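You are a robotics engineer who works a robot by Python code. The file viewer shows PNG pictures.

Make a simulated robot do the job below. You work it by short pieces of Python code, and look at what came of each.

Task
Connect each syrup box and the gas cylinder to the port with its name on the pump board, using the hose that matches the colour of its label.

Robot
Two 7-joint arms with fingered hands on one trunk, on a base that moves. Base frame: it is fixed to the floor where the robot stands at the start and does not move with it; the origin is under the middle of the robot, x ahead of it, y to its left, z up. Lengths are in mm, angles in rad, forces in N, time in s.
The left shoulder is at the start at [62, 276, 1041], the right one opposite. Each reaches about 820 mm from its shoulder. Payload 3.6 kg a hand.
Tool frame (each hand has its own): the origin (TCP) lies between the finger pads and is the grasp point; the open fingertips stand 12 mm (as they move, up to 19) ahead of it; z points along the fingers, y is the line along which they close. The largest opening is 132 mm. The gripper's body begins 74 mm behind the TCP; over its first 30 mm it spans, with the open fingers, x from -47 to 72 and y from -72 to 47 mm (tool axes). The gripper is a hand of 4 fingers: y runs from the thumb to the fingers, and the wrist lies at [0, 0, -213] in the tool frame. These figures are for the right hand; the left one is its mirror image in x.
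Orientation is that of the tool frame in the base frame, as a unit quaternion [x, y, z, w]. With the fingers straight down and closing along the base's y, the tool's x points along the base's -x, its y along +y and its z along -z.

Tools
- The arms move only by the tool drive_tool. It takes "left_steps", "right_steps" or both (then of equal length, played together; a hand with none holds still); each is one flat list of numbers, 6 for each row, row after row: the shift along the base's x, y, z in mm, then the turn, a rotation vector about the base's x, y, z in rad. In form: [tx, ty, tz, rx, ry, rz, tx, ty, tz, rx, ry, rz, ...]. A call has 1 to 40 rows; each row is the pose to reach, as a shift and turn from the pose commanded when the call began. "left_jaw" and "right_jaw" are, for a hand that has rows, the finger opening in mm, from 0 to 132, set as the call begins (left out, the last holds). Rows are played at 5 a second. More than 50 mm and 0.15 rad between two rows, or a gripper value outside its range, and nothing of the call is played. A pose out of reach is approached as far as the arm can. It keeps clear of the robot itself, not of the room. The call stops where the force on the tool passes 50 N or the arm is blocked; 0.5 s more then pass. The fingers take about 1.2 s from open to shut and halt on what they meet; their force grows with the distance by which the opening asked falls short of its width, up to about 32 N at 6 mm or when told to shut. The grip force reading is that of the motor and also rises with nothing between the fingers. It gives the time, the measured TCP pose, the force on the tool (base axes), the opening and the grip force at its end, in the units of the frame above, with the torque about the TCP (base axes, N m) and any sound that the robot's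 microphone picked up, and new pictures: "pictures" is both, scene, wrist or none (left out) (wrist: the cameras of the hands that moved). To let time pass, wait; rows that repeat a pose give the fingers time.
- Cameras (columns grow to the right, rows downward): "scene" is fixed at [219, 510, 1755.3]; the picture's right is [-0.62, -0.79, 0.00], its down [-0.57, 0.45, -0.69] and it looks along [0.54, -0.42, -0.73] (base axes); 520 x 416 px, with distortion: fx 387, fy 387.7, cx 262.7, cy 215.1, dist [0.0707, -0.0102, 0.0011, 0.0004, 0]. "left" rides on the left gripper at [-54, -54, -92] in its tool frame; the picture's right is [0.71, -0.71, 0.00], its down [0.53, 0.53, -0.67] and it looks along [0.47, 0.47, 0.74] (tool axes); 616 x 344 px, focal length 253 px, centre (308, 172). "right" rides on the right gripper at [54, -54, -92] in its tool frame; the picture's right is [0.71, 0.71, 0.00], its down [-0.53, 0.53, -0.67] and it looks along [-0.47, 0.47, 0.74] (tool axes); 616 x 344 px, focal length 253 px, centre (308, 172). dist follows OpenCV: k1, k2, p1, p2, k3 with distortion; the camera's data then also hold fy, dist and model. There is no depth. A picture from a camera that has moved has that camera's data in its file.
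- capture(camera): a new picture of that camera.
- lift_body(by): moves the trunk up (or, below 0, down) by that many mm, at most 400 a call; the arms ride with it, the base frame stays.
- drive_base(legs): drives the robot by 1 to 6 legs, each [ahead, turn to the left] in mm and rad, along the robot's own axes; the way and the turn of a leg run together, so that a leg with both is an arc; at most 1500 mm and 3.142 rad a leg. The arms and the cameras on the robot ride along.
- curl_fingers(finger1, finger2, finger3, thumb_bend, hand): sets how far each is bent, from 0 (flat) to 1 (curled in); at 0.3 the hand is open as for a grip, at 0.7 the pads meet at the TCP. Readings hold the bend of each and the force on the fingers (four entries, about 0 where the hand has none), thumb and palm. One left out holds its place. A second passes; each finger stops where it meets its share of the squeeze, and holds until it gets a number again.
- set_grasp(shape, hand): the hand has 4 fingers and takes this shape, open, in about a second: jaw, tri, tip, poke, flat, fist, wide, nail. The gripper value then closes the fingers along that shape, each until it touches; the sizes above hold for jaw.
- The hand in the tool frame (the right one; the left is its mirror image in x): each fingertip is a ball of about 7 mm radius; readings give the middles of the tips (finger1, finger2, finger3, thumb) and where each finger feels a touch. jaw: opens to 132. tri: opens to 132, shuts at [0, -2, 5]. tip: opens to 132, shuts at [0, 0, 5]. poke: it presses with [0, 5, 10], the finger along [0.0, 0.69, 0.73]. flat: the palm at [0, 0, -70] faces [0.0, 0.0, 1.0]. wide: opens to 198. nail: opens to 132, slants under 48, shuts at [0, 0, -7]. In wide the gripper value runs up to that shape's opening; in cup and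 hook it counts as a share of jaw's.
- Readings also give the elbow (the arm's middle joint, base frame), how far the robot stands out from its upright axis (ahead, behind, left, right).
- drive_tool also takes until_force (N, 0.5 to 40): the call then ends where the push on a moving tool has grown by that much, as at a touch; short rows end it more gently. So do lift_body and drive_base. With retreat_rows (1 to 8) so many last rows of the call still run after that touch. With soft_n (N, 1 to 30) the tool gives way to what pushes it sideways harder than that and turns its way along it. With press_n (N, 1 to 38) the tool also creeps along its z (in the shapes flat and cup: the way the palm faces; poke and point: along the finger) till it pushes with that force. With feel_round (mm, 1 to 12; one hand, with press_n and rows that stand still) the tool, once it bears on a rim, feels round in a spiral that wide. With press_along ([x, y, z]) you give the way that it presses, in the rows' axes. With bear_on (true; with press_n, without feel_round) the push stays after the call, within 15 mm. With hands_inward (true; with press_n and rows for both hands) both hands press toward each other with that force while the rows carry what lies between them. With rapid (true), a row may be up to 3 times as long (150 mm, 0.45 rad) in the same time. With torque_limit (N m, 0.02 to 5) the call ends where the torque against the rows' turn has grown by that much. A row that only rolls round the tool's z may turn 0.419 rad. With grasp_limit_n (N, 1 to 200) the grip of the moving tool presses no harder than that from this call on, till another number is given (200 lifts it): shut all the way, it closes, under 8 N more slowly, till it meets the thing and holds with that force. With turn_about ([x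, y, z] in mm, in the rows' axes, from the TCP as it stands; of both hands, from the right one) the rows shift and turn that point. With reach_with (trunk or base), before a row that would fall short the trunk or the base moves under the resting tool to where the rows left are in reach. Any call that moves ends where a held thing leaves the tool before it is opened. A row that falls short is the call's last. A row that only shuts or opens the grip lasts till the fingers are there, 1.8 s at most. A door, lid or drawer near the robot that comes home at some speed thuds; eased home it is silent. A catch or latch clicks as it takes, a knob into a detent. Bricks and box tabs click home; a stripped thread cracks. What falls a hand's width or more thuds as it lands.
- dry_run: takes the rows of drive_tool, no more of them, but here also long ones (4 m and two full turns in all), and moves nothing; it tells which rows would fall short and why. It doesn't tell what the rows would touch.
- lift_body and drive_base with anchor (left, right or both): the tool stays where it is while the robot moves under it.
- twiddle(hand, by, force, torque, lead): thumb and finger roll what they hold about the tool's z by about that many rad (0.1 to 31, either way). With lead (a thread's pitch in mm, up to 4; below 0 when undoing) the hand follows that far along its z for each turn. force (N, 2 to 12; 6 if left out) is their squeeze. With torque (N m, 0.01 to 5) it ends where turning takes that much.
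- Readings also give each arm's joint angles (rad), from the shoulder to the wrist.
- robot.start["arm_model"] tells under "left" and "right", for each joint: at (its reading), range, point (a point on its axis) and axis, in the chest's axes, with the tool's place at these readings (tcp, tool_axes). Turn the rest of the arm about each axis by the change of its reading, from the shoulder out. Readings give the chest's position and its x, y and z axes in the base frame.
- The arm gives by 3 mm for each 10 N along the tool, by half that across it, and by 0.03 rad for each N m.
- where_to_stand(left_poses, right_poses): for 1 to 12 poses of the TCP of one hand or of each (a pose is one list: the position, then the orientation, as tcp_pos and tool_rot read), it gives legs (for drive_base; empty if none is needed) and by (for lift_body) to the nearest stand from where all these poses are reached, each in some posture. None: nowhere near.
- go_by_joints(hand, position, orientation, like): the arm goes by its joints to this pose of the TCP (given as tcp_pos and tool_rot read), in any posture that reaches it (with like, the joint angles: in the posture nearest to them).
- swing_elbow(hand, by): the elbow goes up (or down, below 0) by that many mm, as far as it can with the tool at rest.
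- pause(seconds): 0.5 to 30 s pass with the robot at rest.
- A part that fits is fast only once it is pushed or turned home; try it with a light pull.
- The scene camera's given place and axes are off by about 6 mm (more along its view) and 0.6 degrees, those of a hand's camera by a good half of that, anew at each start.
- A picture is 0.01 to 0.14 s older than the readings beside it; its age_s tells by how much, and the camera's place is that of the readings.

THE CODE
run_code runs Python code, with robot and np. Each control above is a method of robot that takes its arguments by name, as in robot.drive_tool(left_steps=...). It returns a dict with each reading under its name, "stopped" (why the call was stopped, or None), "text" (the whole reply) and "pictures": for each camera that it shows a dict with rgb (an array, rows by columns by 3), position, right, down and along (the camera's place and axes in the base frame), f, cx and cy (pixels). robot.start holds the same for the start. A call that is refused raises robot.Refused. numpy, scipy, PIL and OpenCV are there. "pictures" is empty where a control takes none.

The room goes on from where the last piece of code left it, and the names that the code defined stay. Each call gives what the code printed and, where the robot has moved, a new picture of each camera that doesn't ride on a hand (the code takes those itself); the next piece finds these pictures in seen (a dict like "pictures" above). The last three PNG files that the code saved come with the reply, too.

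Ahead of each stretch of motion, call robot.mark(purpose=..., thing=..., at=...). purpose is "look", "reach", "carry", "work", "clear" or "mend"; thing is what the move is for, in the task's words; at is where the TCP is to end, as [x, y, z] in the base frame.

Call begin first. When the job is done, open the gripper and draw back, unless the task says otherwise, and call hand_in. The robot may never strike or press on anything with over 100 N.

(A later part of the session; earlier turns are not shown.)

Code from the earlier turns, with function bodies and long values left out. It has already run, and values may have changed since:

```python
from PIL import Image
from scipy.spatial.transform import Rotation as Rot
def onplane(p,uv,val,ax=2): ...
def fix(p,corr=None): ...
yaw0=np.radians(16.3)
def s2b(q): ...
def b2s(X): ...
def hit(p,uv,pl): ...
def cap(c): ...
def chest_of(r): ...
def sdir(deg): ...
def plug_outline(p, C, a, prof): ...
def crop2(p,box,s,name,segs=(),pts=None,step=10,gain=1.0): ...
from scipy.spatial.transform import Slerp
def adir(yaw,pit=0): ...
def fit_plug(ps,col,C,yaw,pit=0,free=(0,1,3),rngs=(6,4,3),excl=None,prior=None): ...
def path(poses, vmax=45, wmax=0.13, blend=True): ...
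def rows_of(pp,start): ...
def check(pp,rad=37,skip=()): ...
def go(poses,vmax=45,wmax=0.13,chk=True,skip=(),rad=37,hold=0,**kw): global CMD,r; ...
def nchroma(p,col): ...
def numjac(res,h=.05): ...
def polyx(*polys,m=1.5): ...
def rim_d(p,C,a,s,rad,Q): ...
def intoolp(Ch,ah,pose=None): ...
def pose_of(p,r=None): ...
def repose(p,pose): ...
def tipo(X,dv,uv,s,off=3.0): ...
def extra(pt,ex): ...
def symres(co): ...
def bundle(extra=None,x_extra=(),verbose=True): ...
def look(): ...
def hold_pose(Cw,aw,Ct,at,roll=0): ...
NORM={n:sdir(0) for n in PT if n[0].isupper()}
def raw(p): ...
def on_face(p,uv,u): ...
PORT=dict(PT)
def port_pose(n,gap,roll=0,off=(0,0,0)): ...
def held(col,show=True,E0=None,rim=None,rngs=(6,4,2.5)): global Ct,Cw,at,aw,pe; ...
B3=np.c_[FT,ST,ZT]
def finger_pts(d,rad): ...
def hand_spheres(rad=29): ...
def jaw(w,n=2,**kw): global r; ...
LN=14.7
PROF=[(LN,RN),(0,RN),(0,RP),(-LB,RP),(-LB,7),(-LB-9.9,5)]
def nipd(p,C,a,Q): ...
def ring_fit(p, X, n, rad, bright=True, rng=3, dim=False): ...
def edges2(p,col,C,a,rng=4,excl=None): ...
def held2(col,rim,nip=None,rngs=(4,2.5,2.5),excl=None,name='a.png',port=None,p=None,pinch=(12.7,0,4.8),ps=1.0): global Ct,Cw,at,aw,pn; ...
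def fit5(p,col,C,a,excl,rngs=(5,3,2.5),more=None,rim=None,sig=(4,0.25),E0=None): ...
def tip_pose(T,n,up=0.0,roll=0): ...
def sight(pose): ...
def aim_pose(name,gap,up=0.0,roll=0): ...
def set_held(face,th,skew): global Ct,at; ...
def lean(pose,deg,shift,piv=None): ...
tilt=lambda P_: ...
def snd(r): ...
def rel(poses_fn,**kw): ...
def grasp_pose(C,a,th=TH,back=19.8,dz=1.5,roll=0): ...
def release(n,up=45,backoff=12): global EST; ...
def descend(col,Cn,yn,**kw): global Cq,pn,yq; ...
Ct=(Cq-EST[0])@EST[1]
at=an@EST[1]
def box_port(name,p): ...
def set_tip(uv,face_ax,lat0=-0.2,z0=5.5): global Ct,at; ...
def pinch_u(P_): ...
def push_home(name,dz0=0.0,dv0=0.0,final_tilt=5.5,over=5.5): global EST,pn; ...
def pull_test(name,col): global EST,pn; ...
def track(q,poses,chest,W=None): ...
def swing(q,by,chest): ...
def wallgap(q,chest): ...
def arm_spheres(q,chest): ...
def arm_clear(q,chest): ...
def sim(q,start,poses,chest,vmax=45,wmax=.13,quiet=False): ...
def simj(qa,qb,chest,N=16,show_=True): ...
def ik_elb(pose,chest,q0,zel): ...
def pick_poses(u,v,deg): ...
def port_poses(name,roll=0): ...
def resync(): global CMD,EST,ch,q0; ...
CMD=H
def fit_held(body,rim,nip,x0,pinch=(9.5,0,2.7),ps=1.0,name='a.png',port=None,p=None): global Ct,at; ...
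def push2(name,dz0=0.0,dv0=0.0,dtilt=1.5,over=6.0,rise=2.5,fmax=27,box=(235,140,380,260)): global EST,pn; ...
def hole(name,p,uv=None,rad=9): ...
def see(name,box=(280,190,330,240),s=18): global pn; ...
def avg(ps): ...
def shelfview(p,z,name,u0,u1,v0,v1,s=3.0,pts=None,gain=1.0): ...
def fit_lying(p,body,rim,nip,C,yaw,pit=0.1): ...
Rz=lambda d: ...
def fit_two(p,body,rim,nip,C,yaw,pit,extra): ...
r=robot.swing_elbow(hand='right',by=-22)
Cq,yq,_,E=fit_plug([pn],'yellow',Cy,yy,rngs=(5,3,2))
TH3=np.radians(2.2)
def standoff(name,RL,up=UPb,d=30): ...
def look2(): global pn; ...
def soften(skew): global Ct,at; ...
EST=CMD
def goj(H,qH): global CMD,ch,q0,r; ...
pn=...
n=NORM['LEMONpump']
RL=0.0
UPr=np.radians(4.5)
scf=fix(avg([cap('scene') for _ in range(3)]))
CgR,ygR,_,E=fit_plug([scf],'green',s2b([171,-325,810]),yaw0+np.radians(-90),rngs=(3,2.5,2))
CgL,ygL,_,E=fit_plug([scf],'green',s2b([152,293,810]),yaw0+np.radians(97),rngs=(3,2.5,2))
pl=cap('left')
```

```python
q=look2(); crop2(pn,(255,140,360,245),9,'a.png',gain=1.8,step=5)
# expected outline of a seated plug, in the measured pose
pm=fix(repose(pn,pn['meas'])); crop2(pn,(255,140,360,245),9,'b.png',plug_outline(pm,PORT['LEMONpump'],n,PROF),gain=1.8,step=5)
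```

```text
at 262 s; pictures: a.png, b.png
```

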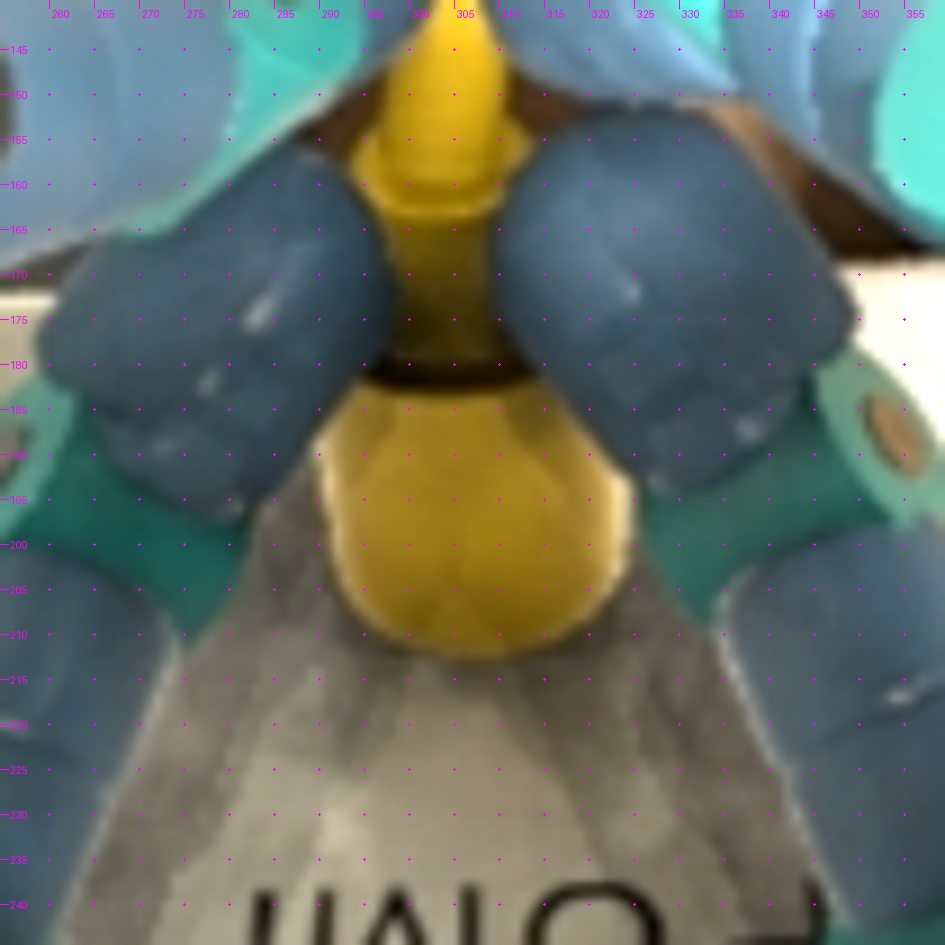

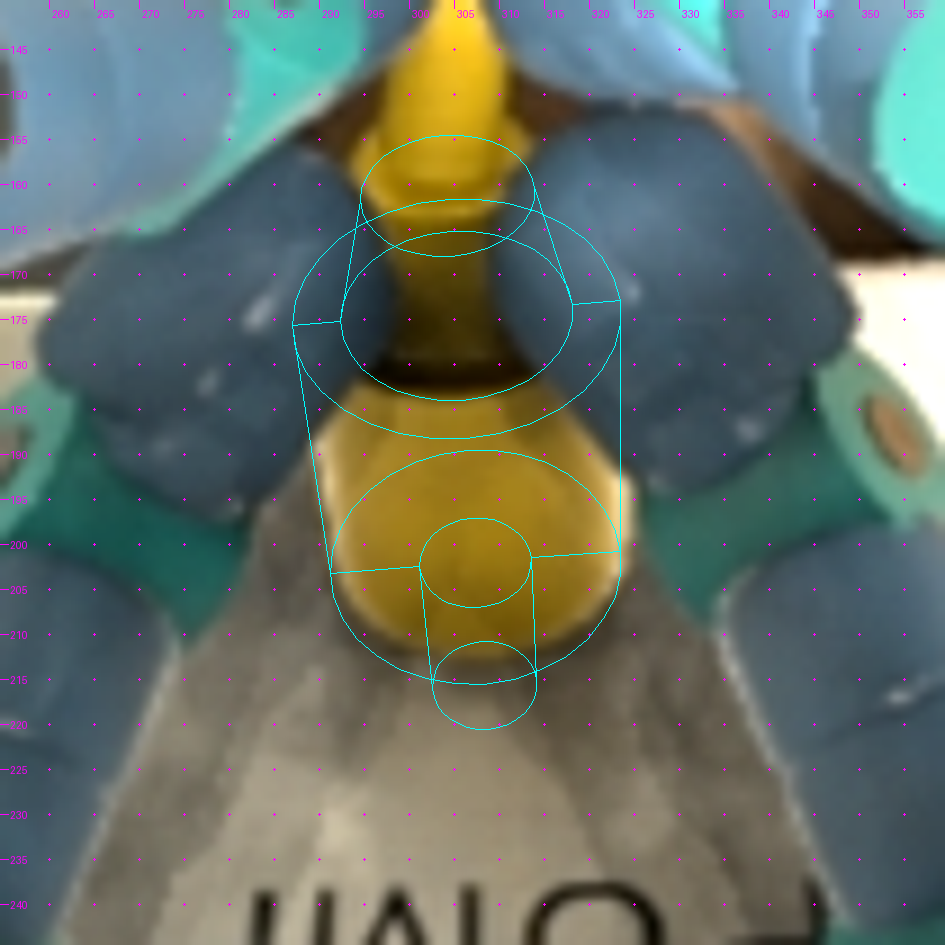

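```python
print(b2s(scf['position']))
ch=chest_of(r); q0=np.array(r['right_joint angles'])
Gg=grasp_pose(CgL,adir(ygL),th=TH3,dz=-0.1,back=20.0); pre=(Gg[0]+[0,0,50],Gg[1])
upv=-CMD[1][:,2]; A1=(CMD[0]-7*n+3*upv,CMD[1]); A2=(CMD[0]-20*n+42*upv,CMD[1]); sl=Slerp([0,1],Rot.from_matrix([A2[1],pre[1]]))
W=[A1,A2,(s2b([290,10,1115]),sl(0.3).as_matrix()),(s2b([165,185,1050]),sl(0.75).as_matrix()),(s2b([135,255,940]),sl(1.0).as_matrix()),pre]
qg=sim(q0,CMD,W+[Gg],ch); check(path([CMD]+W),37)
REDARC=np.array([(215,255,820),(225,210,850),(235,165,883),(205,113,925),(242,85,972),(290,110,1010),(350,130,1050),(424,131,1062)])
YELARC=np.array([(345,86,851),(210,50,830),(245,-10,870),(225,-70,910),(225,-120,950),(290,-110,1000),(350,-115,1050),(424,-108,1062)])
def dense(A_): return np.concatenate([np.linspace(a,b,8) for a,b in zip(A_[:-1],A_[1:])])
def arcgap(pp,A_):
    D=dense(A_); sp=hand_spheres(29); best=(1e9,)
    for k,(q_,m) in enumerate(pp):
        X=b2s(q_+sp[:,:3]@m.T); d=np.linalg.norm(X[:,None]-D[None],axis=2)-sp[:,3:4]
        if d.min()<best[0]: best=(round(float(d.min())),'row',k,'sph',int(d.min(1).argmin()))
    return best
pp=path([A2]+W[2:]+[Gg],20); print(arcgap(pp,REDARC),arcgap(pp,YELARC),len(pp))
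print(robot.dry_run(right_steps=rows_of(W+[Gg],CMD))['text'][:100])
```

```text
[-141.045  600.603 1754.547]
  rows 20 {} jmargin [1.85 0.7  1.44 0.53 1.68 0.06 1.91] err 0.0 q end [ 0.73  0.3  -1.12  1.26  0.81 -1.33 -1.09] elbow [  85.  -21. 1106.]
rows 19 {'shelf': (51.3, 'sph', 10, 'row', 18), 'pumps': (10.3, 'sph', 13, 'row', 0)}
(16, 'row', 34, 'sph', 23) (40, 'row', 0, 'sph', 20) 35
every row is in reach
right fingertips at the last pose, as now bent (base frame): [[600.0, 252.0, 8
at 262 s; pictures: scene
```

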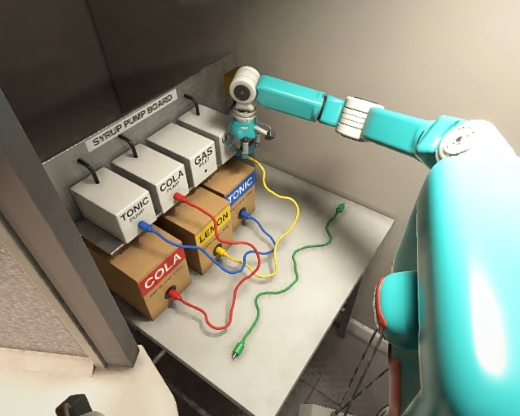

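```python
EST=CMD
robot.mark(purpose="clear",thing="the seated yellow plug",at=[float(v) for v in A2[0]])
jaw(32,2)
robot.mark(purpose="reach",thing="left end of the green hose",at=[float(v) for v in Gg[0]])
go(W,vmax=38,wmax=0.13,right_jaw=43)
pn=avg([look() for _ in range(2)]); Cn,yn,_,E=fit_plug([pn],'green',CgL,ygL,rngs=(7,4,3,2)); print(b2s(Cn),np.degrees(yn-yaw0))
crop2(pn,(200,50,420,230),5,'b.png',plug_outline(pn,Cn,adir(yn),PROF),gain=1.2)
scf=fix(avg([cap('scene') for _ in range(3)]))
crop2(scf,(110,110,290,250),7,'a.png',sum([plug_outline(scf,PORT[k],NORM[k],PROF[2:]) for k in ('LEMONpump','COLApump','TONICpump','TONICbox')],[]),gain=1.1)
```

```text
t 263.4 stop None tcp [ 953.9  -17.1 1067.2] err [-0.414 -0.675  0.337] [ 0.015  0.335 -0.031] F [0.1, -0.8, 0.4] elbow [ 129. -200. 1232.] q [0.796, 0.967, -0.374, 1.131, 1.023, -1.719, -0.333]
  tips [[23.7, -0.6, 5.9], [0.4, 24.5, 4.9], [-22.7, -0.2, 5.8], [0.6, -22.7, 5.3]] ff [0.1, 0.0, 0.2, 0.1, 0.0, 0.1] bend [0.6, 0.6, 0.6, 0.6]
  width 33.1 grasp 0.1 touch None
rows 20 {'shelf': (51.3, 'sph', 10, 'row', 19), 'pumps': (8.3, 'sph', 13, 'row', 0)}
t 267.8 stop None tcp [604.4 261.5 864.7] err [0.18  0.564 0.049] [-0.477 -0.073 -0.015] F [0.5, -0.2, 0.3] elbow [ 113.  -34. 1140.] q [0.848, 0.391, -1.197, 1.431, 0.941, -1.389, -0.967]
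  tips [[27.6, -0.2, 4.4], [-0.6, 29.3, 5.0], [-28.0, 0.5, 4.3], [0.6, -28.3, 5.6]] ff [0.0, 0.0, 0.0, 0.1, 0.1, 0.0] bend [0.57, 0.57, 0.57, 0.57]
fit green [590.207 296.003 810.   ] yaw 111.8 pit 0.0 bias -0.56 n [65] rms 0.16
[154.763 293.358 810.   ] 95.51788857474979
at 268 s; pictures: scene, b.png, a.png
```

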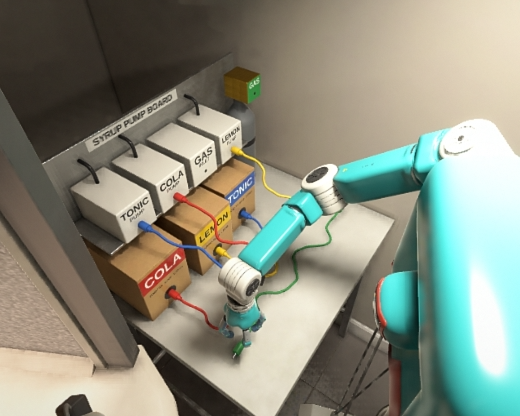

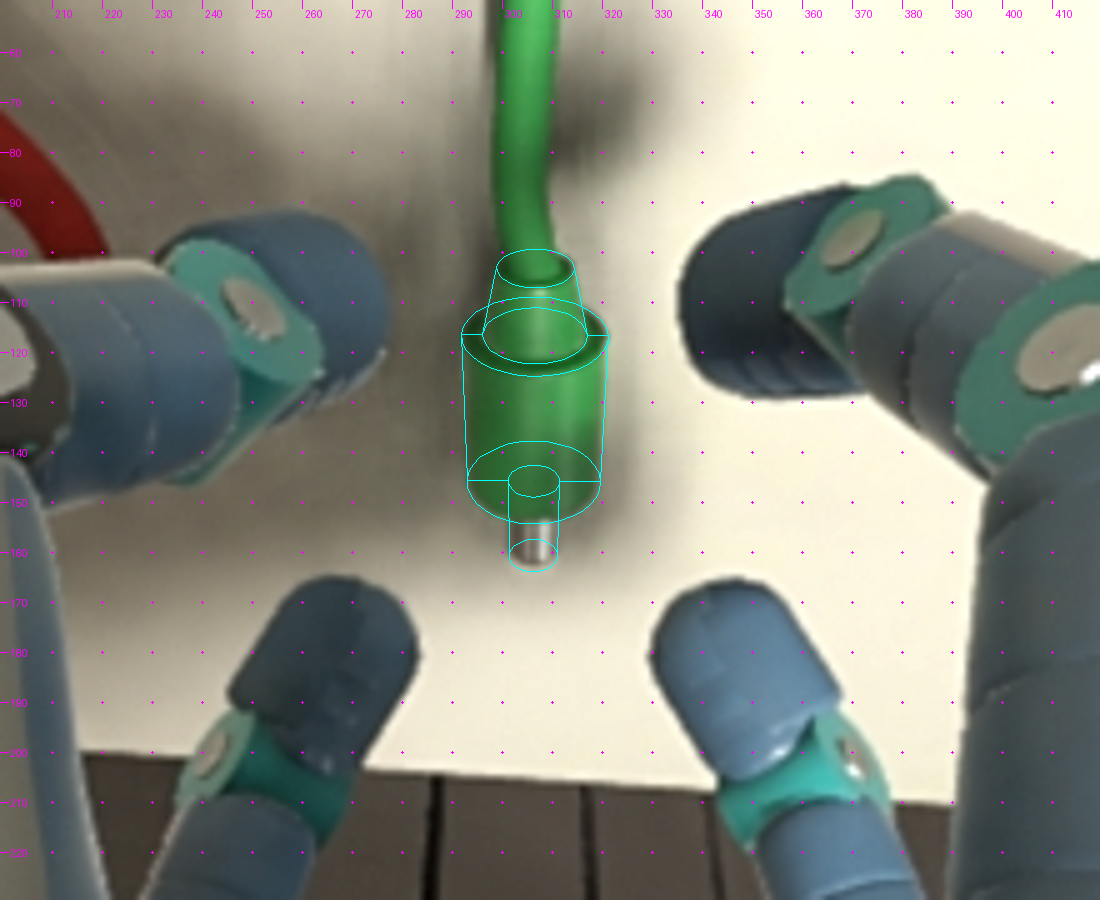

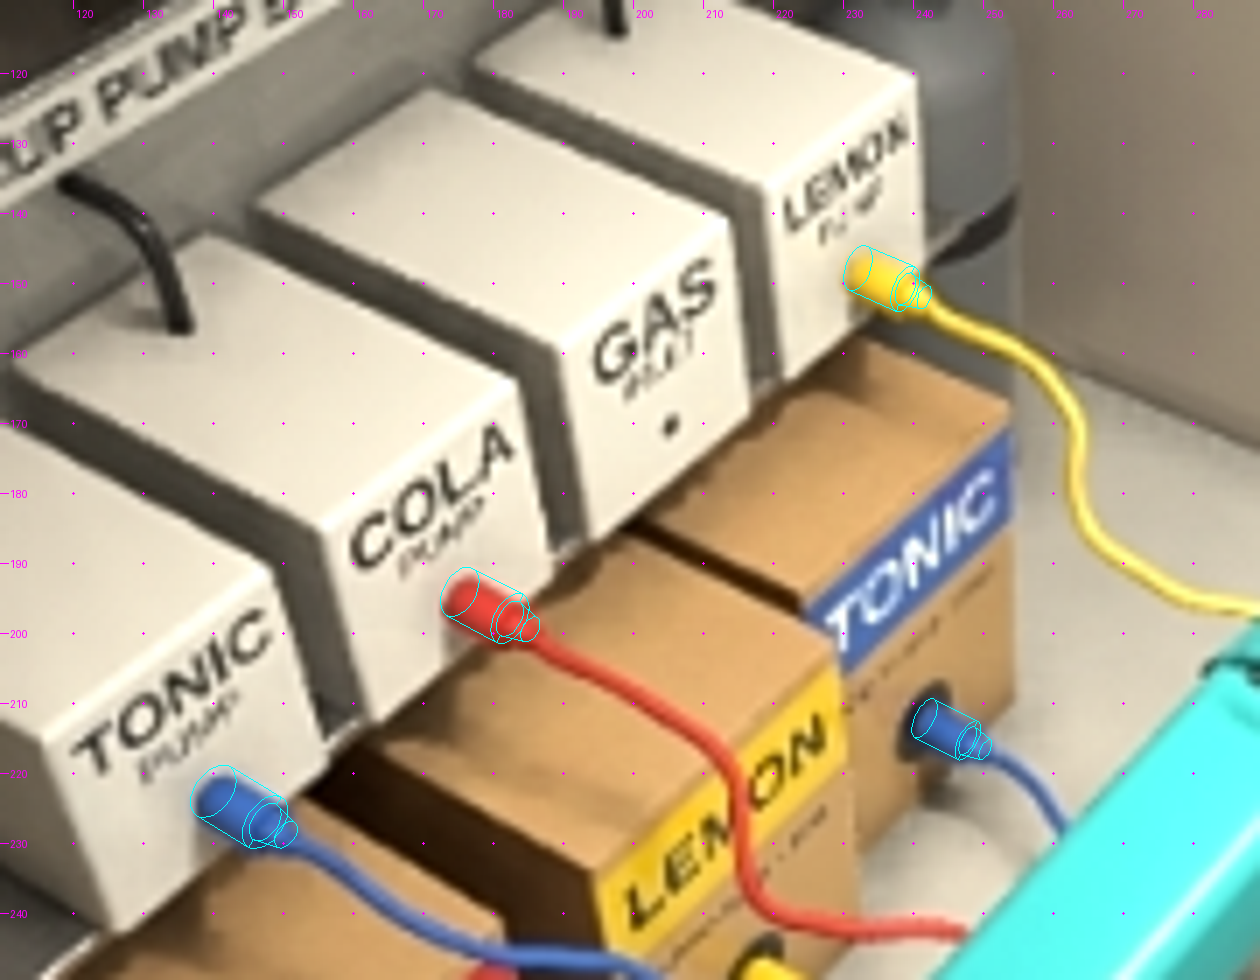

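```python
descend('green',Cn,yn,th=TH3,dz=0.0,back=20.0); print(r.get('right_touch'))
ft=(Cq-EST[0])@EST[1]@B3
if not r['stopped'] and abs(ft[1])<1.8 and 35.8<ft[0]<39:
    jaw(0,3,grasp_limit_n=24); pn=look(); set_held([37,-0.5,4.0],-1,0); Cw,aw=EST[0]+EST[1]@Ct,EST[1]@at
    crop2(pn,(275,150,340,230),10,'b.png',plug_outline(pn,Cw,aw,PROF),gain=1.9,step=5)
```

```text
t 270.1 stop None tcp [601.5 260.2 814.2] err [-2.456 -1.458 -0.551] [-0.035  0.091  0.183] F [0.4, 0.0, 0.3] elbow [  99.  -21. 1124.] q [0.799, 0.326, -1.232, 1.274, 0.897, -1.272, -1.021]
  tips [[27.6, -0.2, 4.4], [-0.6, 29.3, 5.0], [-28.0, 0.5, 4.3], [0.6, -28.3, 5.6]] ff [0.0, 0.0, 0.0, 0.0, 0.0, 0.0] bend [0.57, 0.57, 0.57, 0.57]
fit green [592.731 294.39  810.   ] yaw 112.0 pit 0.0 bias -0.68 n [60] rms 0.16
face in tool [34.42   2.185  5.994] yaw err 0.2 meas-EST [-1.73  -1.422  0.328]
None
at 270 s; pictures: scene, a.png
```

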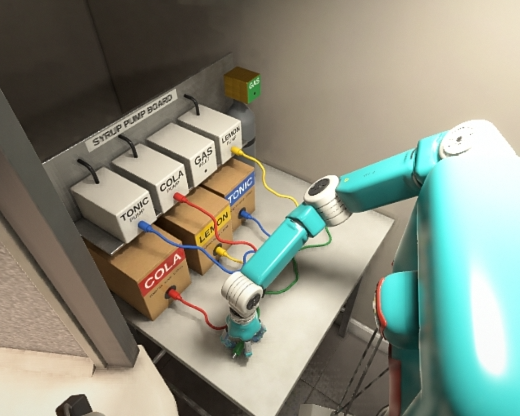

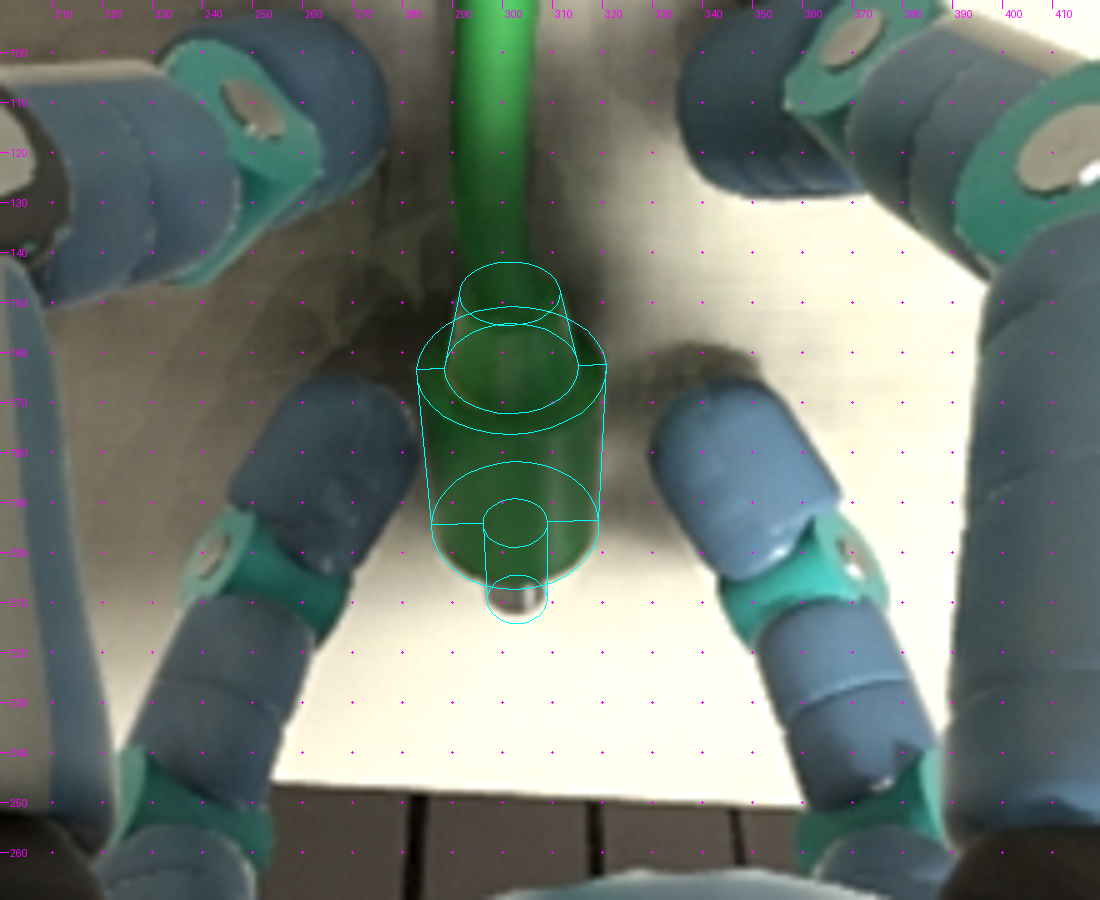

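```python
G=grasp_pose(Cq,adir(yq),th=TH3,dz=0.0,back=20.6); print((G[0]-EST[0])@EST[1]@B3)
go([G],vmax=2.5,wmax=0.03,chk=False); print(r.get('right_touch'))
pn=look(); Cq,yq,_,E=fit_plug([pn],'green',Cq,yq,rngs=(3,2)); ft=(Cq-EST[0])@EST[1]@B3; print(ft)
if not r['stopped'] and abs(ft[1])<1.8 and 36<ft[0]<39.5:
    jaw(0,3,grasp_limit_n=24); pn=look(); set_held([37,-0.5,4.0],-1,0); Cw,aw=EST[0]+EST[1]@Ct,EST[1]@at
    crop2(pn,(275,150,340,230),10,'b.png',plug_outline(pn,Cw,aw,PROF),gain=1.9,step=5)
```

```text
[-2.965  2.29  -0.197]
t 271.0 stop None tcp [605.6 259.3 815.9] err [-1.218 -0.234  1.149] [-0.035  0.091 -0.005] F [0.4, 0.8, -0.4] elbow [ 100.  -21. 1118.] q [0.801, 0.332, -1.23, 1.271, 0.902, -1.269, -1.03]
  tips [[27.6, -0.2, 4.4], [-0.6, 29.3, 5.0], [-28.0, 0.5, 4.3], [0.6, -28.3, 5.6]] ff [0.0, 0.0, 0.0, 0.0, 0.0, 0.0] bend [0.57, 0.57, 0.57, 0.57]
None
fit green [591.719 295.062 810.   ] yaw 112.0 pit 0.0 bias -0.51 n [60] rms 0.24
[38.344 -0.504  6.4  ]
t 273.3 stop None tcp [605.7 258.9 816.1] err [-1.118 -0.634  1.349] [-0.035  0.091 -0.005] F [0.3, 0.2, -0.4] elbow [  98.  -20. 1125.] q [0.799, 0.333, -1.23, 1.274, 0.901, -1.271, -1.028]
  tips [[8.6, 0.0, 5.5], [0.4, 13.5, 1.5], [-12.4, -0.3, 2.7], [-0.3, -10.2, 6.2]] ff [0.1, 16.0, 17.6, 0.1, 0.1, 0.0] bend [0.69, 0.68, 0.69, 0.68]
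  width 11.5 grasp 10.5 touch [None, [-2.6, 11.0, 3.9], [-10.2, 3.0, 5.5], None]
at 273 s; pictures: scene, b.png
```

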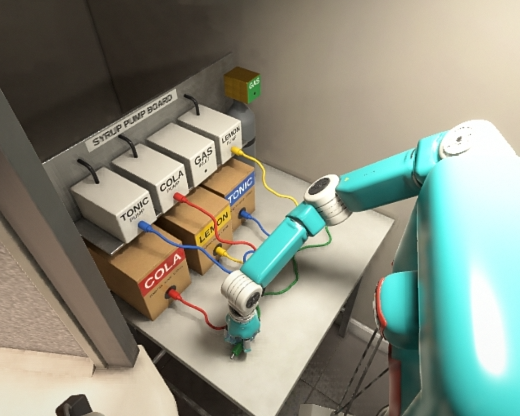

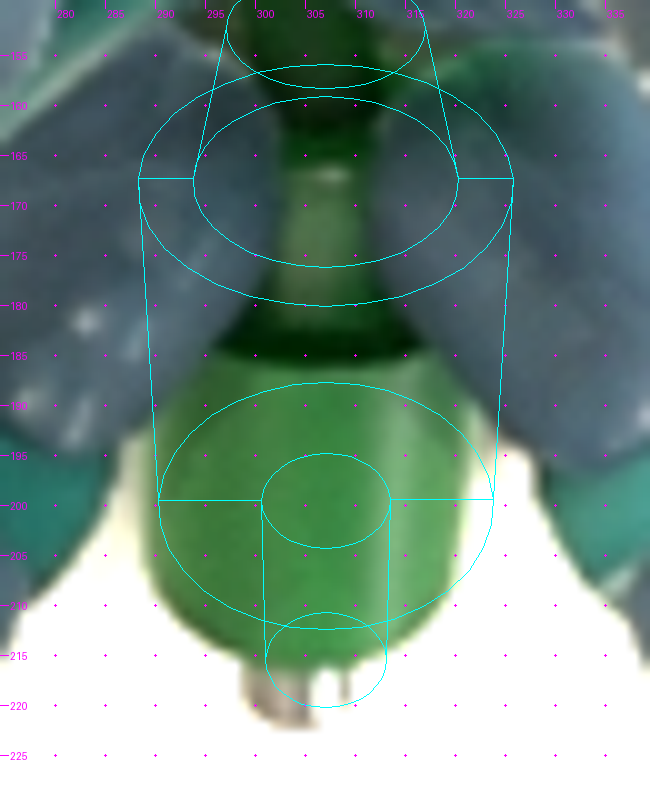

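```python
set_held([41.3,0.9,4.8],0.5,2)
n=NORM['GASinlet']; PORT['GASinlet']=s2b([459.5,11.2,1062.3]); RL=0.0; UPr=np.radians(2)
ch=chest_of(r); q0=np.array(r['right_joint angles'])
TP,TE=standoff('GASinlet',RL,up=UPr); sl=Slerp([0,1],Rot.from_matrix([EST[1],TP[1]]))
W=[(s2b([135,252,865]),EST[1]),(s2b([115,205,985]),sl(0.2).as_matrix()),(s2b([185,105,1075]),sl(0.55).as_matrix()),(s2b([300,25,1088]),sl(0.92).as_matrix()),TP]
sim(q0,EST,W+[TE],ch); pp=path([EST]+W,20); check(pp,25); print(arcgap(pp[3:],REDARC),arcgap(pp,YELARC))
print(robot.dry_run(right_steps=rows_of(path([EST]+W+[TE],45,.14),EST))['text'][:200])
```

```text
rows 19 {} jmargin [1.92 0.77 1.34 0.42 1.62 0.16 2.03] err 0.0 q end [ 1.03  0.8  -0.66  0.99  1.1  -1.66 -0.24] elbow [ 163. -125. 1253.]
rows 30 {'shelf': (12.5, 'sph', 25, 'row', 0), 'pumps': (43.7, 'sph', 18, 'row', 29)}
(65, 'row', 0, 'sph', 24) (88, 'row', 29, 'sph', 18)
every row is in reach
right fingertips at the last pose, as now bent (base frame): [[924.0, 105.0, 1059.0], [937.0, 113.0, 1063.0], [942.0, 96.0, 1063.0], [927.0, 91.0, 1059.0]]
at 273 s; pictures: scene
```

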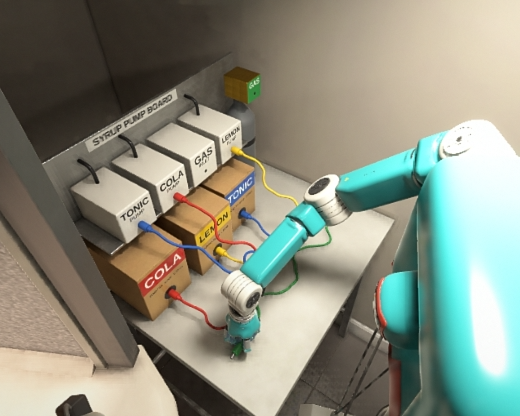

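```python
robot.mark(purpose="carry",thing="green hose plug to the GAS inlet",at=[float(v) for v in TP[0]])
go(W,vmax=30,wmax=0.11,rad=25); print(r['right_grasp_force'],r.get('right_touch'))
q=look2(); crop2(q,(280,155,335,245),12,'a.png',step=5)
scf=fix(avg([cap('scene') for _ in range(2)])); Image.fromarray(scf['rgb']).crop((110,110,400,400)).resize((1160,1160),Image.BICUBIC).save('c.png')
```

```text
rows 22 {'shelf': (17.4, 'sph', 25, 'row', 0), 'pumps': (43.7, 'sph', 18, 'row', 21)}
t 278.3 stop None tcp [ 878.6   84.1 1070.9] err [-0.735 -1.912 -1.881] [ 0.028 -0.482 -0.013] F [-0.3, 0.2, -1.8] elbow [ 146. -183. 1261.] q [0.946, 0.991, -0.749, 1.389, 1.257, -1.662, 0.003]
  tips [[9.8, -0.3, 7.3], [0.4, 13.5, 1.5], [-12.4, -0.3, 2.7], [-0.1, -9.1, 6.4]] ff [0.0, 9.6, 10.0, 0.1, 0.0, 0.0] bend [0.67, 0.68, 0.69, 0.69]
10.8 [None, [-3.1, 10.7, 5.6], [-9.7, 3.4, 6.9], None]
at 278 s; pictures: scene, a.png, c.png
```

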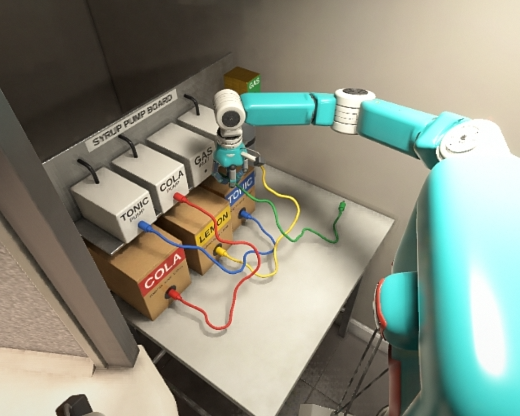

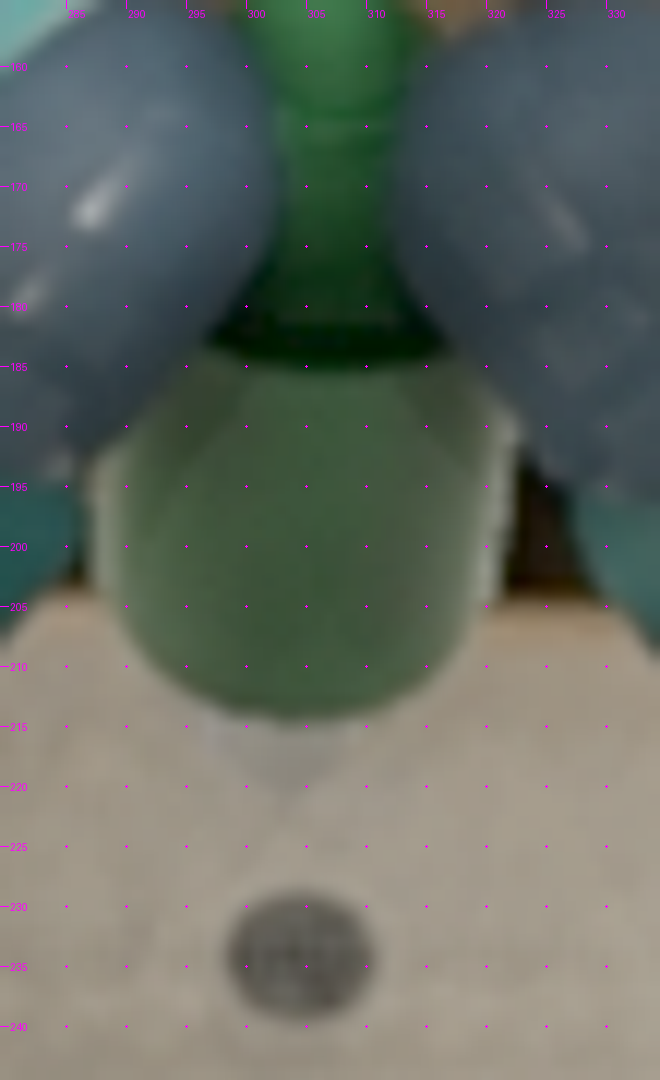

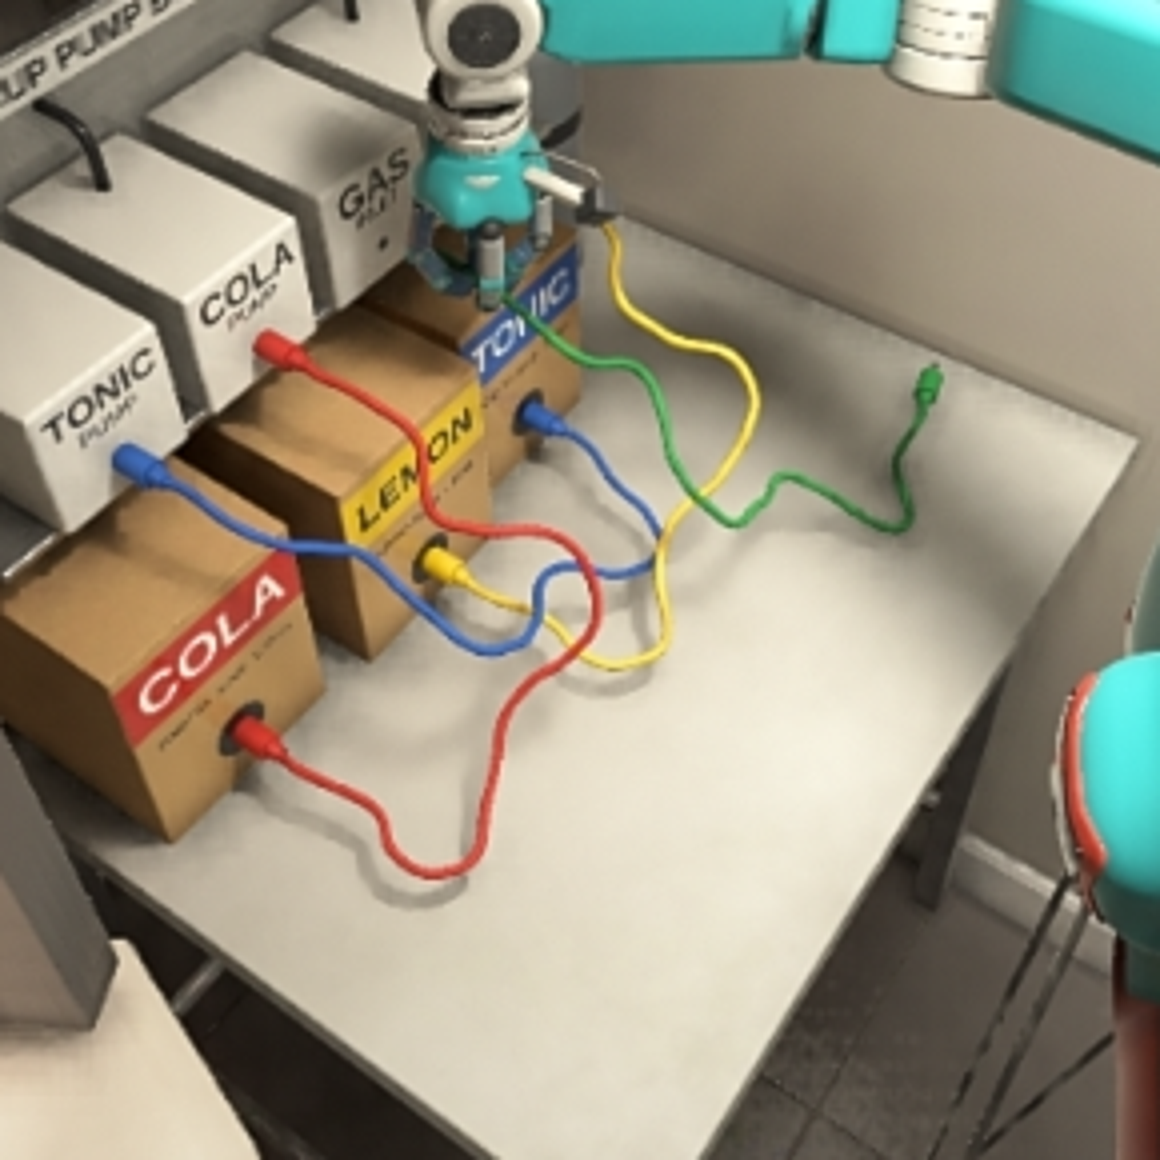

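```python
body=[(304,214.9),(297,213.7),(311,213.5),(292,210),(316.5,210),(288.7,203),(319.7,203),(288.3,197),(320.7,196)]
fit_held(body,[(306,185.8),(300,185),(313,185)],[(303,220.2),(296.8,215.5),(309.2,215.5)],[42,1,6,0,0.04,0],pinch=(9.0,0,6.3),port='GASinlet')
Xh,uvh=hole('GASinlet',pn,uv=(304.5,234))
```

```text
face [43.148  1.43   7.788] theta 1.8 skew 3.0 bias -0.03 res [ 0.4  0.5  0.  -0.  -0.1 -0.6 -0.2 -0.3 -0.2  0.1  0.   0.2 -0.4  0.5  0.4  0.2 -0. ]
dir [ 1.    -0.017  0.016] tip [ 430.902    9.655 1066.36 ] tip px [303.055 215.832]
hole px [304.478 234.402] [304.573 234.19 ] r 4.63 [ 459.5     11.314 1062.798] [ 459.5     11.383 1062.615]
at 278 s; pictures: a.png
```

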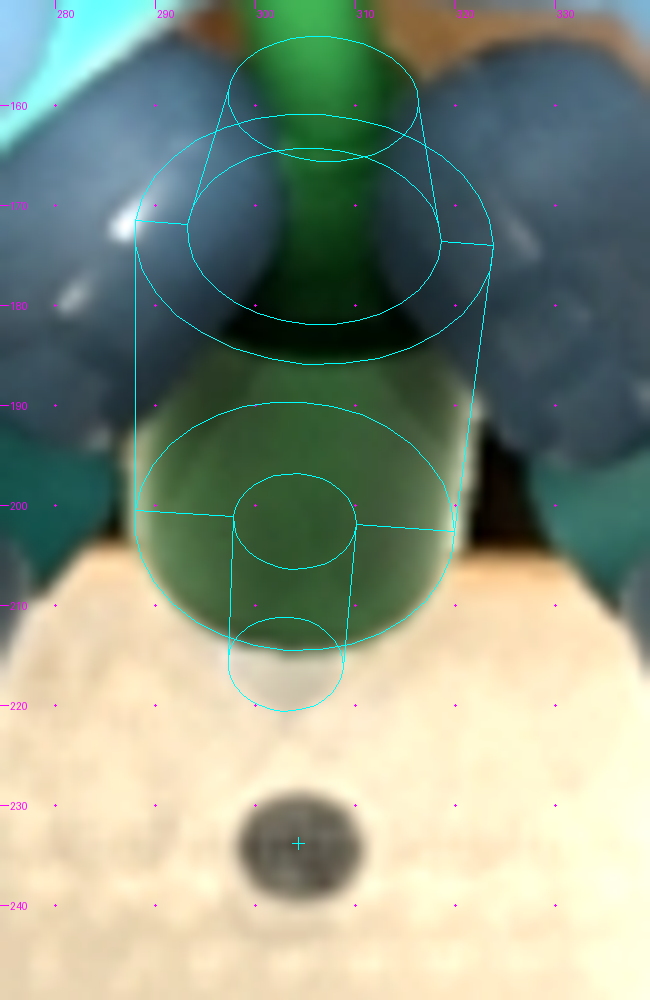

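```python
soften(2.0)
PORT['GASinlet']=s2b([459.7,11.35,1062.5]); UPr=np.radians(0.8)
robot.mark(purpose="work",thing="push the green plug into the GAS inlet",at=[float(v) for v in tip_pose(PORT['GASinlet']+LN*n,n,UPr,RL)[0]])
go([aim_pose('GASinlet',5,UPr,RL)],vmax=8,wmax=0.04,chk=False,until_force=3); print(r['right_grasp_force'],r.get('right_touch'))
see('GASinlet',box=(280,190,330,240))
```

```text
t 280.3 stop None tcp [ 902.6   93.6 1071.7] err [1.234 0.305 0.016] [0.266 0.262 0.107] F [0.1, -0.2, -0.8] elbow [ 156. -160. 1265.] q [1.007, 0.932, -0.764, 1.223, 1.244, -1.651, -0.089]
  tips [[9.8, -0.3, 7.3], [0.4, 13.5, 1.5], [-12.4, -0.3, 2.7], [-0.1, -9.1, 6.4]] ff [0.0, 9.7, 10.0, 0.1, 0.1, 0.0] bend [0.67, 0.68, 0.69, 0.69]
10.8 [None, [-3.7, 10.6, 5.3], [-10.3, 2.9, 7.3], None]
meas-EST [0.723 0.067 0.907]
tip [ 454.888   11.302 1066.049] px [303.055 215.832] port px [303.035 215.703]
at 280 s; pictures: scene, a.png
```

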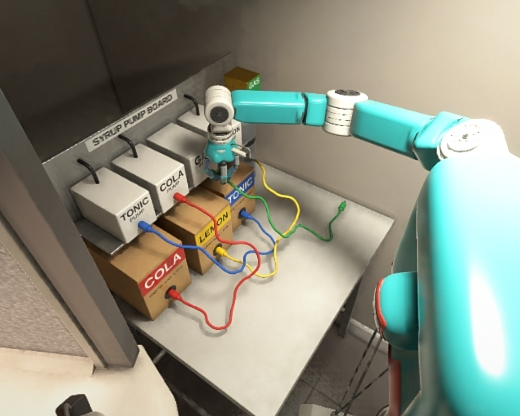

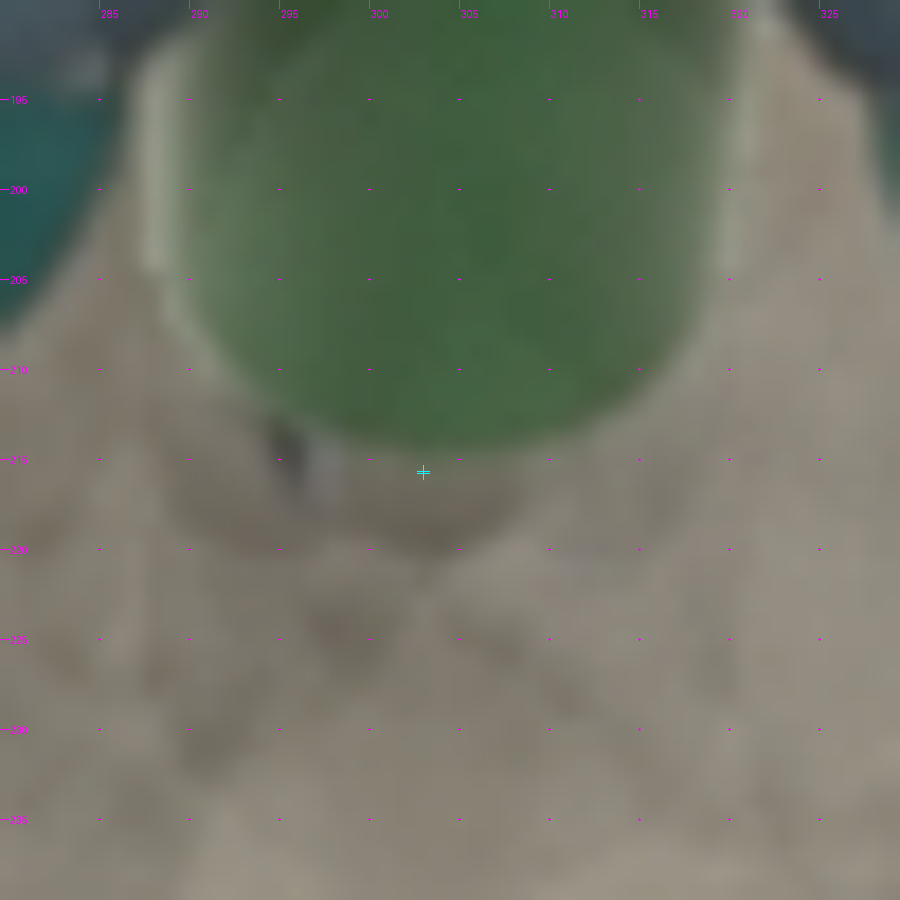

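```python
PORT['GASinlet']=hit(pn,(301.6,213.7),(PORT['GASinlet'],n)); print(b2s(PORT['GASinlet']))
go([aim_pose('GASinlet',3,UPr,RL),aim_pose('GASinlet',0.2,UPr,RL)],vmax=1.8,wmax=.02,until_force=2.5,chk=False); print(r['right_grasp_force'],r.get('right_touch'))
see('GASinlet',box=(280,190,330,240),s=18); print('tilt',tilt(EST))
```

```text
[ 459.7     10.34  1060.859]
t 282.1 stop None tcp [ 907.4   95.6 1066.6] err [ 1.16   1.871 -0.012] [0.266 0.262 0.107] F [-0.5, 0.6, 0.1] elbow [ 157. -155. 1260.] q [1.011, 0.92, -0.768, 1.192, 1.236, -1.639, -0.108]
  tips [[9.8, -0.3, 7.3], [0.4, 13.5, 1.5], [-12.4, -0.3, 2.7], [-0.1, -9.1, 6.4]] ff [0.0, 9.7, 10.0, 0.0, 0.1, 0.1] bend [0.67, 0.68, 0.69, 0.69]
10.8 [None, [-3.0, 10.9, 5.1], [-10.2, 3.5, 7.3], None]
meas-EST [0.843 0.48  0.273]
tip [ 459.743   10.58  1060.973] px [303.055 215.832] port px [302.696 215.642]
tilt 2.5807402590660393
at 282 s; pictures: scene, a.png
```

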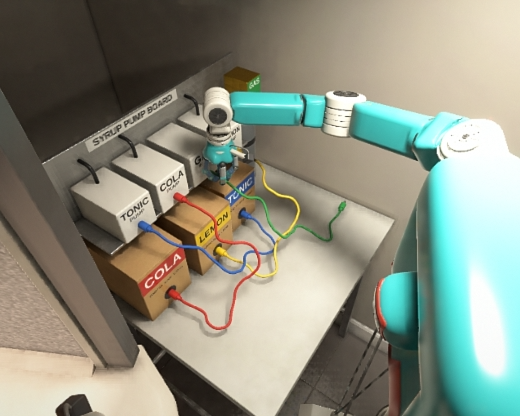

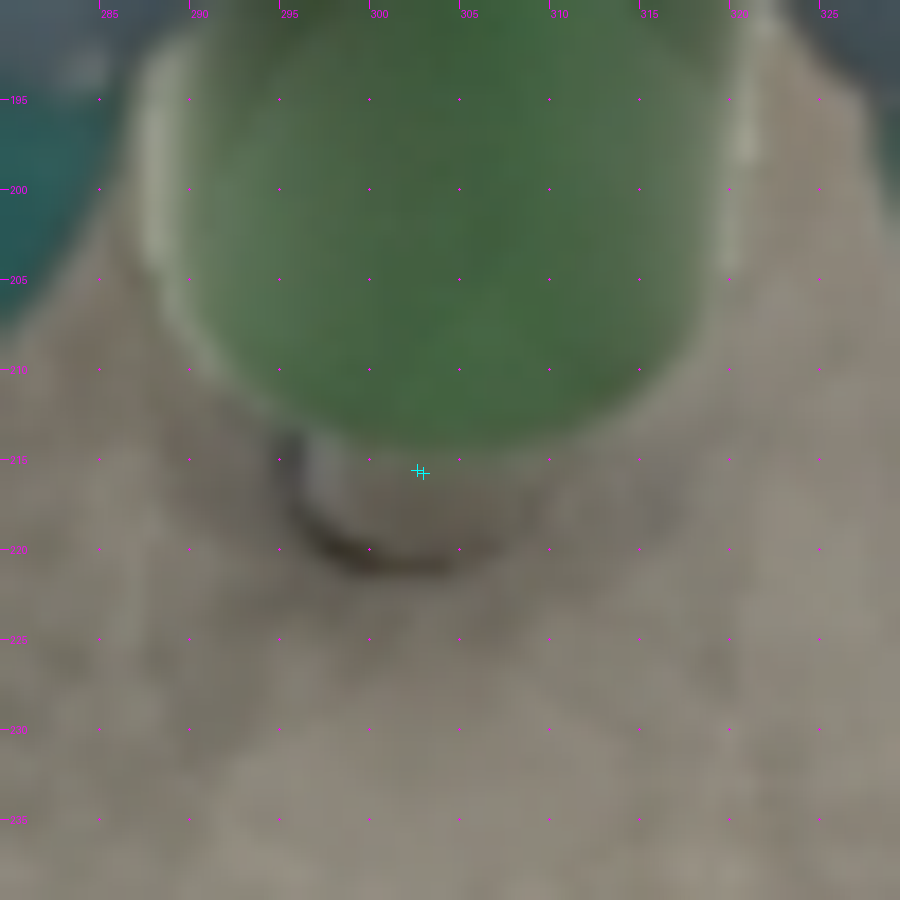

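```python
push2('GASinlet',dv0=-0.8,dtilt=0.8,over=6.0,rise=1.5)
```

```text
t 283.8 stop None tcp [ 910.2   96.  1067.8] err [-0.717  1.507  1.19 ] [0.114 0.249 0.089] F [-1.5, 0.5, -1.1] elbow [ 157. -154. 1262.] q [1.019, 0.913, -0.771, 1.164, 1.234, -1.637, -0.124]
  tips [[9.8, -0.3, 7.3], [-0.3, 13.2, 2.0], [-12.4, -0.3, 2.7], [-0.1, -9.1, 6.4]] ff [0.1, 9.3, 9.9, 0.0, 0.0, 0.0] bend [0.67, 0.68, 0.69, 0.69]
F shelf [-1.299  0.901 -1.1  ]
level by -0.7146602808020361 -0.6061016918605926
t 286.7 stop None tcp [ 921.8   96.8 1067.5] err [-4.771 -1.637  0.286] [-0.249  0.56   0.306] F [-11.4, -3.0, 0.0] elbow [ 163. -143. 1265.] q [1.051, 0.881, -0.782, 1.077, 1.218, -1.623, -0.176]
  tips [[9.8, -0.4, 6.2], [0.1, 13.3, 2.7], [-11.0, 0.3, 2.6], [-0.1, -9.1, 6.4]] ff [0.0, 26.8, 24.5, 0.0, 0.1, 0.0] bend [0.67, 0.67, 0.69, 0.69]
   heard snap
['heard: snap']
F shelf [-11.784   0.32    0.   ] [None, [-3.4, 12.1, 6.9], [-10.0, 4.7, 7.7], None]
tilt 2.8211370749267264 face gap -0.5125126059178549 meas-CMD [-5.446  0.523  0.579]
at 287 s; pictures: scene, b.png
```

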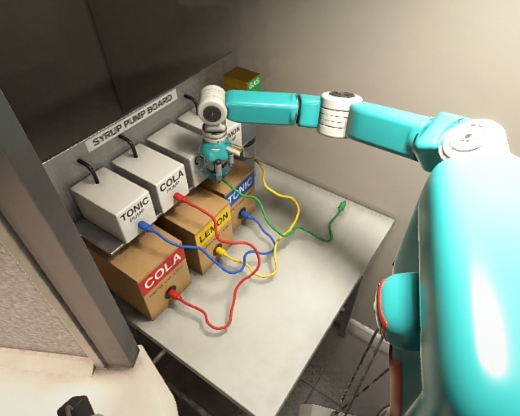

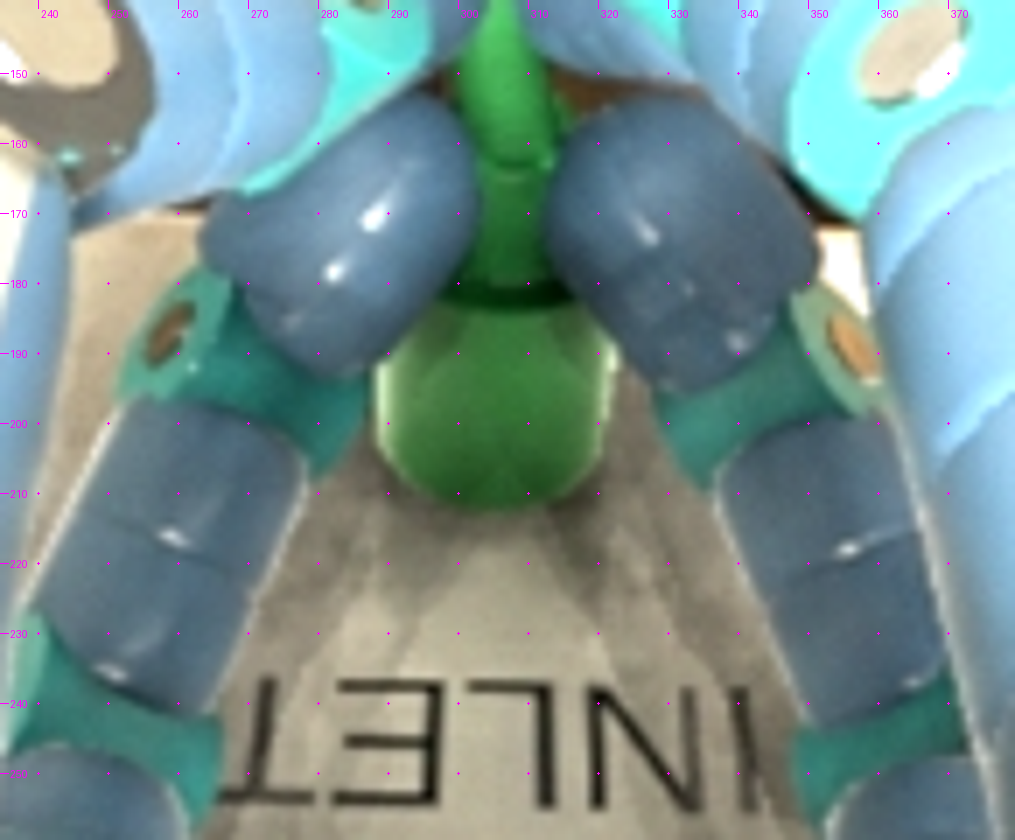

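```python
pull_test('GASinlet','green'); print(r.get('right_touch'))
scf=fix(avg([cap('scene') for _ in range(3)])); ch=chest_of(r); q0=np.array(r['right_joint angles'])
c0=onplane(scf,(342.3,206.5),810); print(b2s(c0))
CgR,ygR,_,E=fit_plug([scf],'green',c0+12*sdir(-70),yaw0+np.radians(-70),rngs=(3,2.5,2)); print(b2s(CgR),np.degrees(ygR-yaw0))
crop2(scf,(320,190,365,245),16,'a.png',plug_outline(scf,CgR,adir(ygR),PROF),gain=1.1,step=5)
shelfview(scf,808,'c.png',0,400,-380,100,2.5)
```

```text
t 288.2 stop None tcp [ 920.2   97.3 1068.1] err [2.983 1.599 0.423] [-0.041 -0.074  0.083] F [6.2, 2.9, -3.2] elbow [ 161. -152. 1262.] q [1.033, 0.902, -0.773, 1.129, 1.216, -1.621, -0.145]
  tips [[9.8, -0.4, 6.2], [0.1, 13.3, 2.7], [-11.0, 0.3, 2.6], [-0.1, -9.1, 6.4]] ff [0.0, 19.9, 18.7, 0.0, 0.0, 0.0] bend [0.67, 0.67, 0.69, 0.69]
[]
pull F shelf [ 6.44   1.107 -3.08 ] face gap 0.7858090525251871
[None, [-2.8, 10.6, 7.5], [-8.5, 2.6, 7.0], None]
[ 166.484 -322.211  810.   ]
fit green [ 783.046 -303.699  810.   ] yaw -67.9 pit 0.0 bias -0.38 n [67] rms 0.10
[ 171.535 -336.364  810.   ] -84.18409528646289
at 288 s; pictures: scene, b.png, a.png, c.png
```

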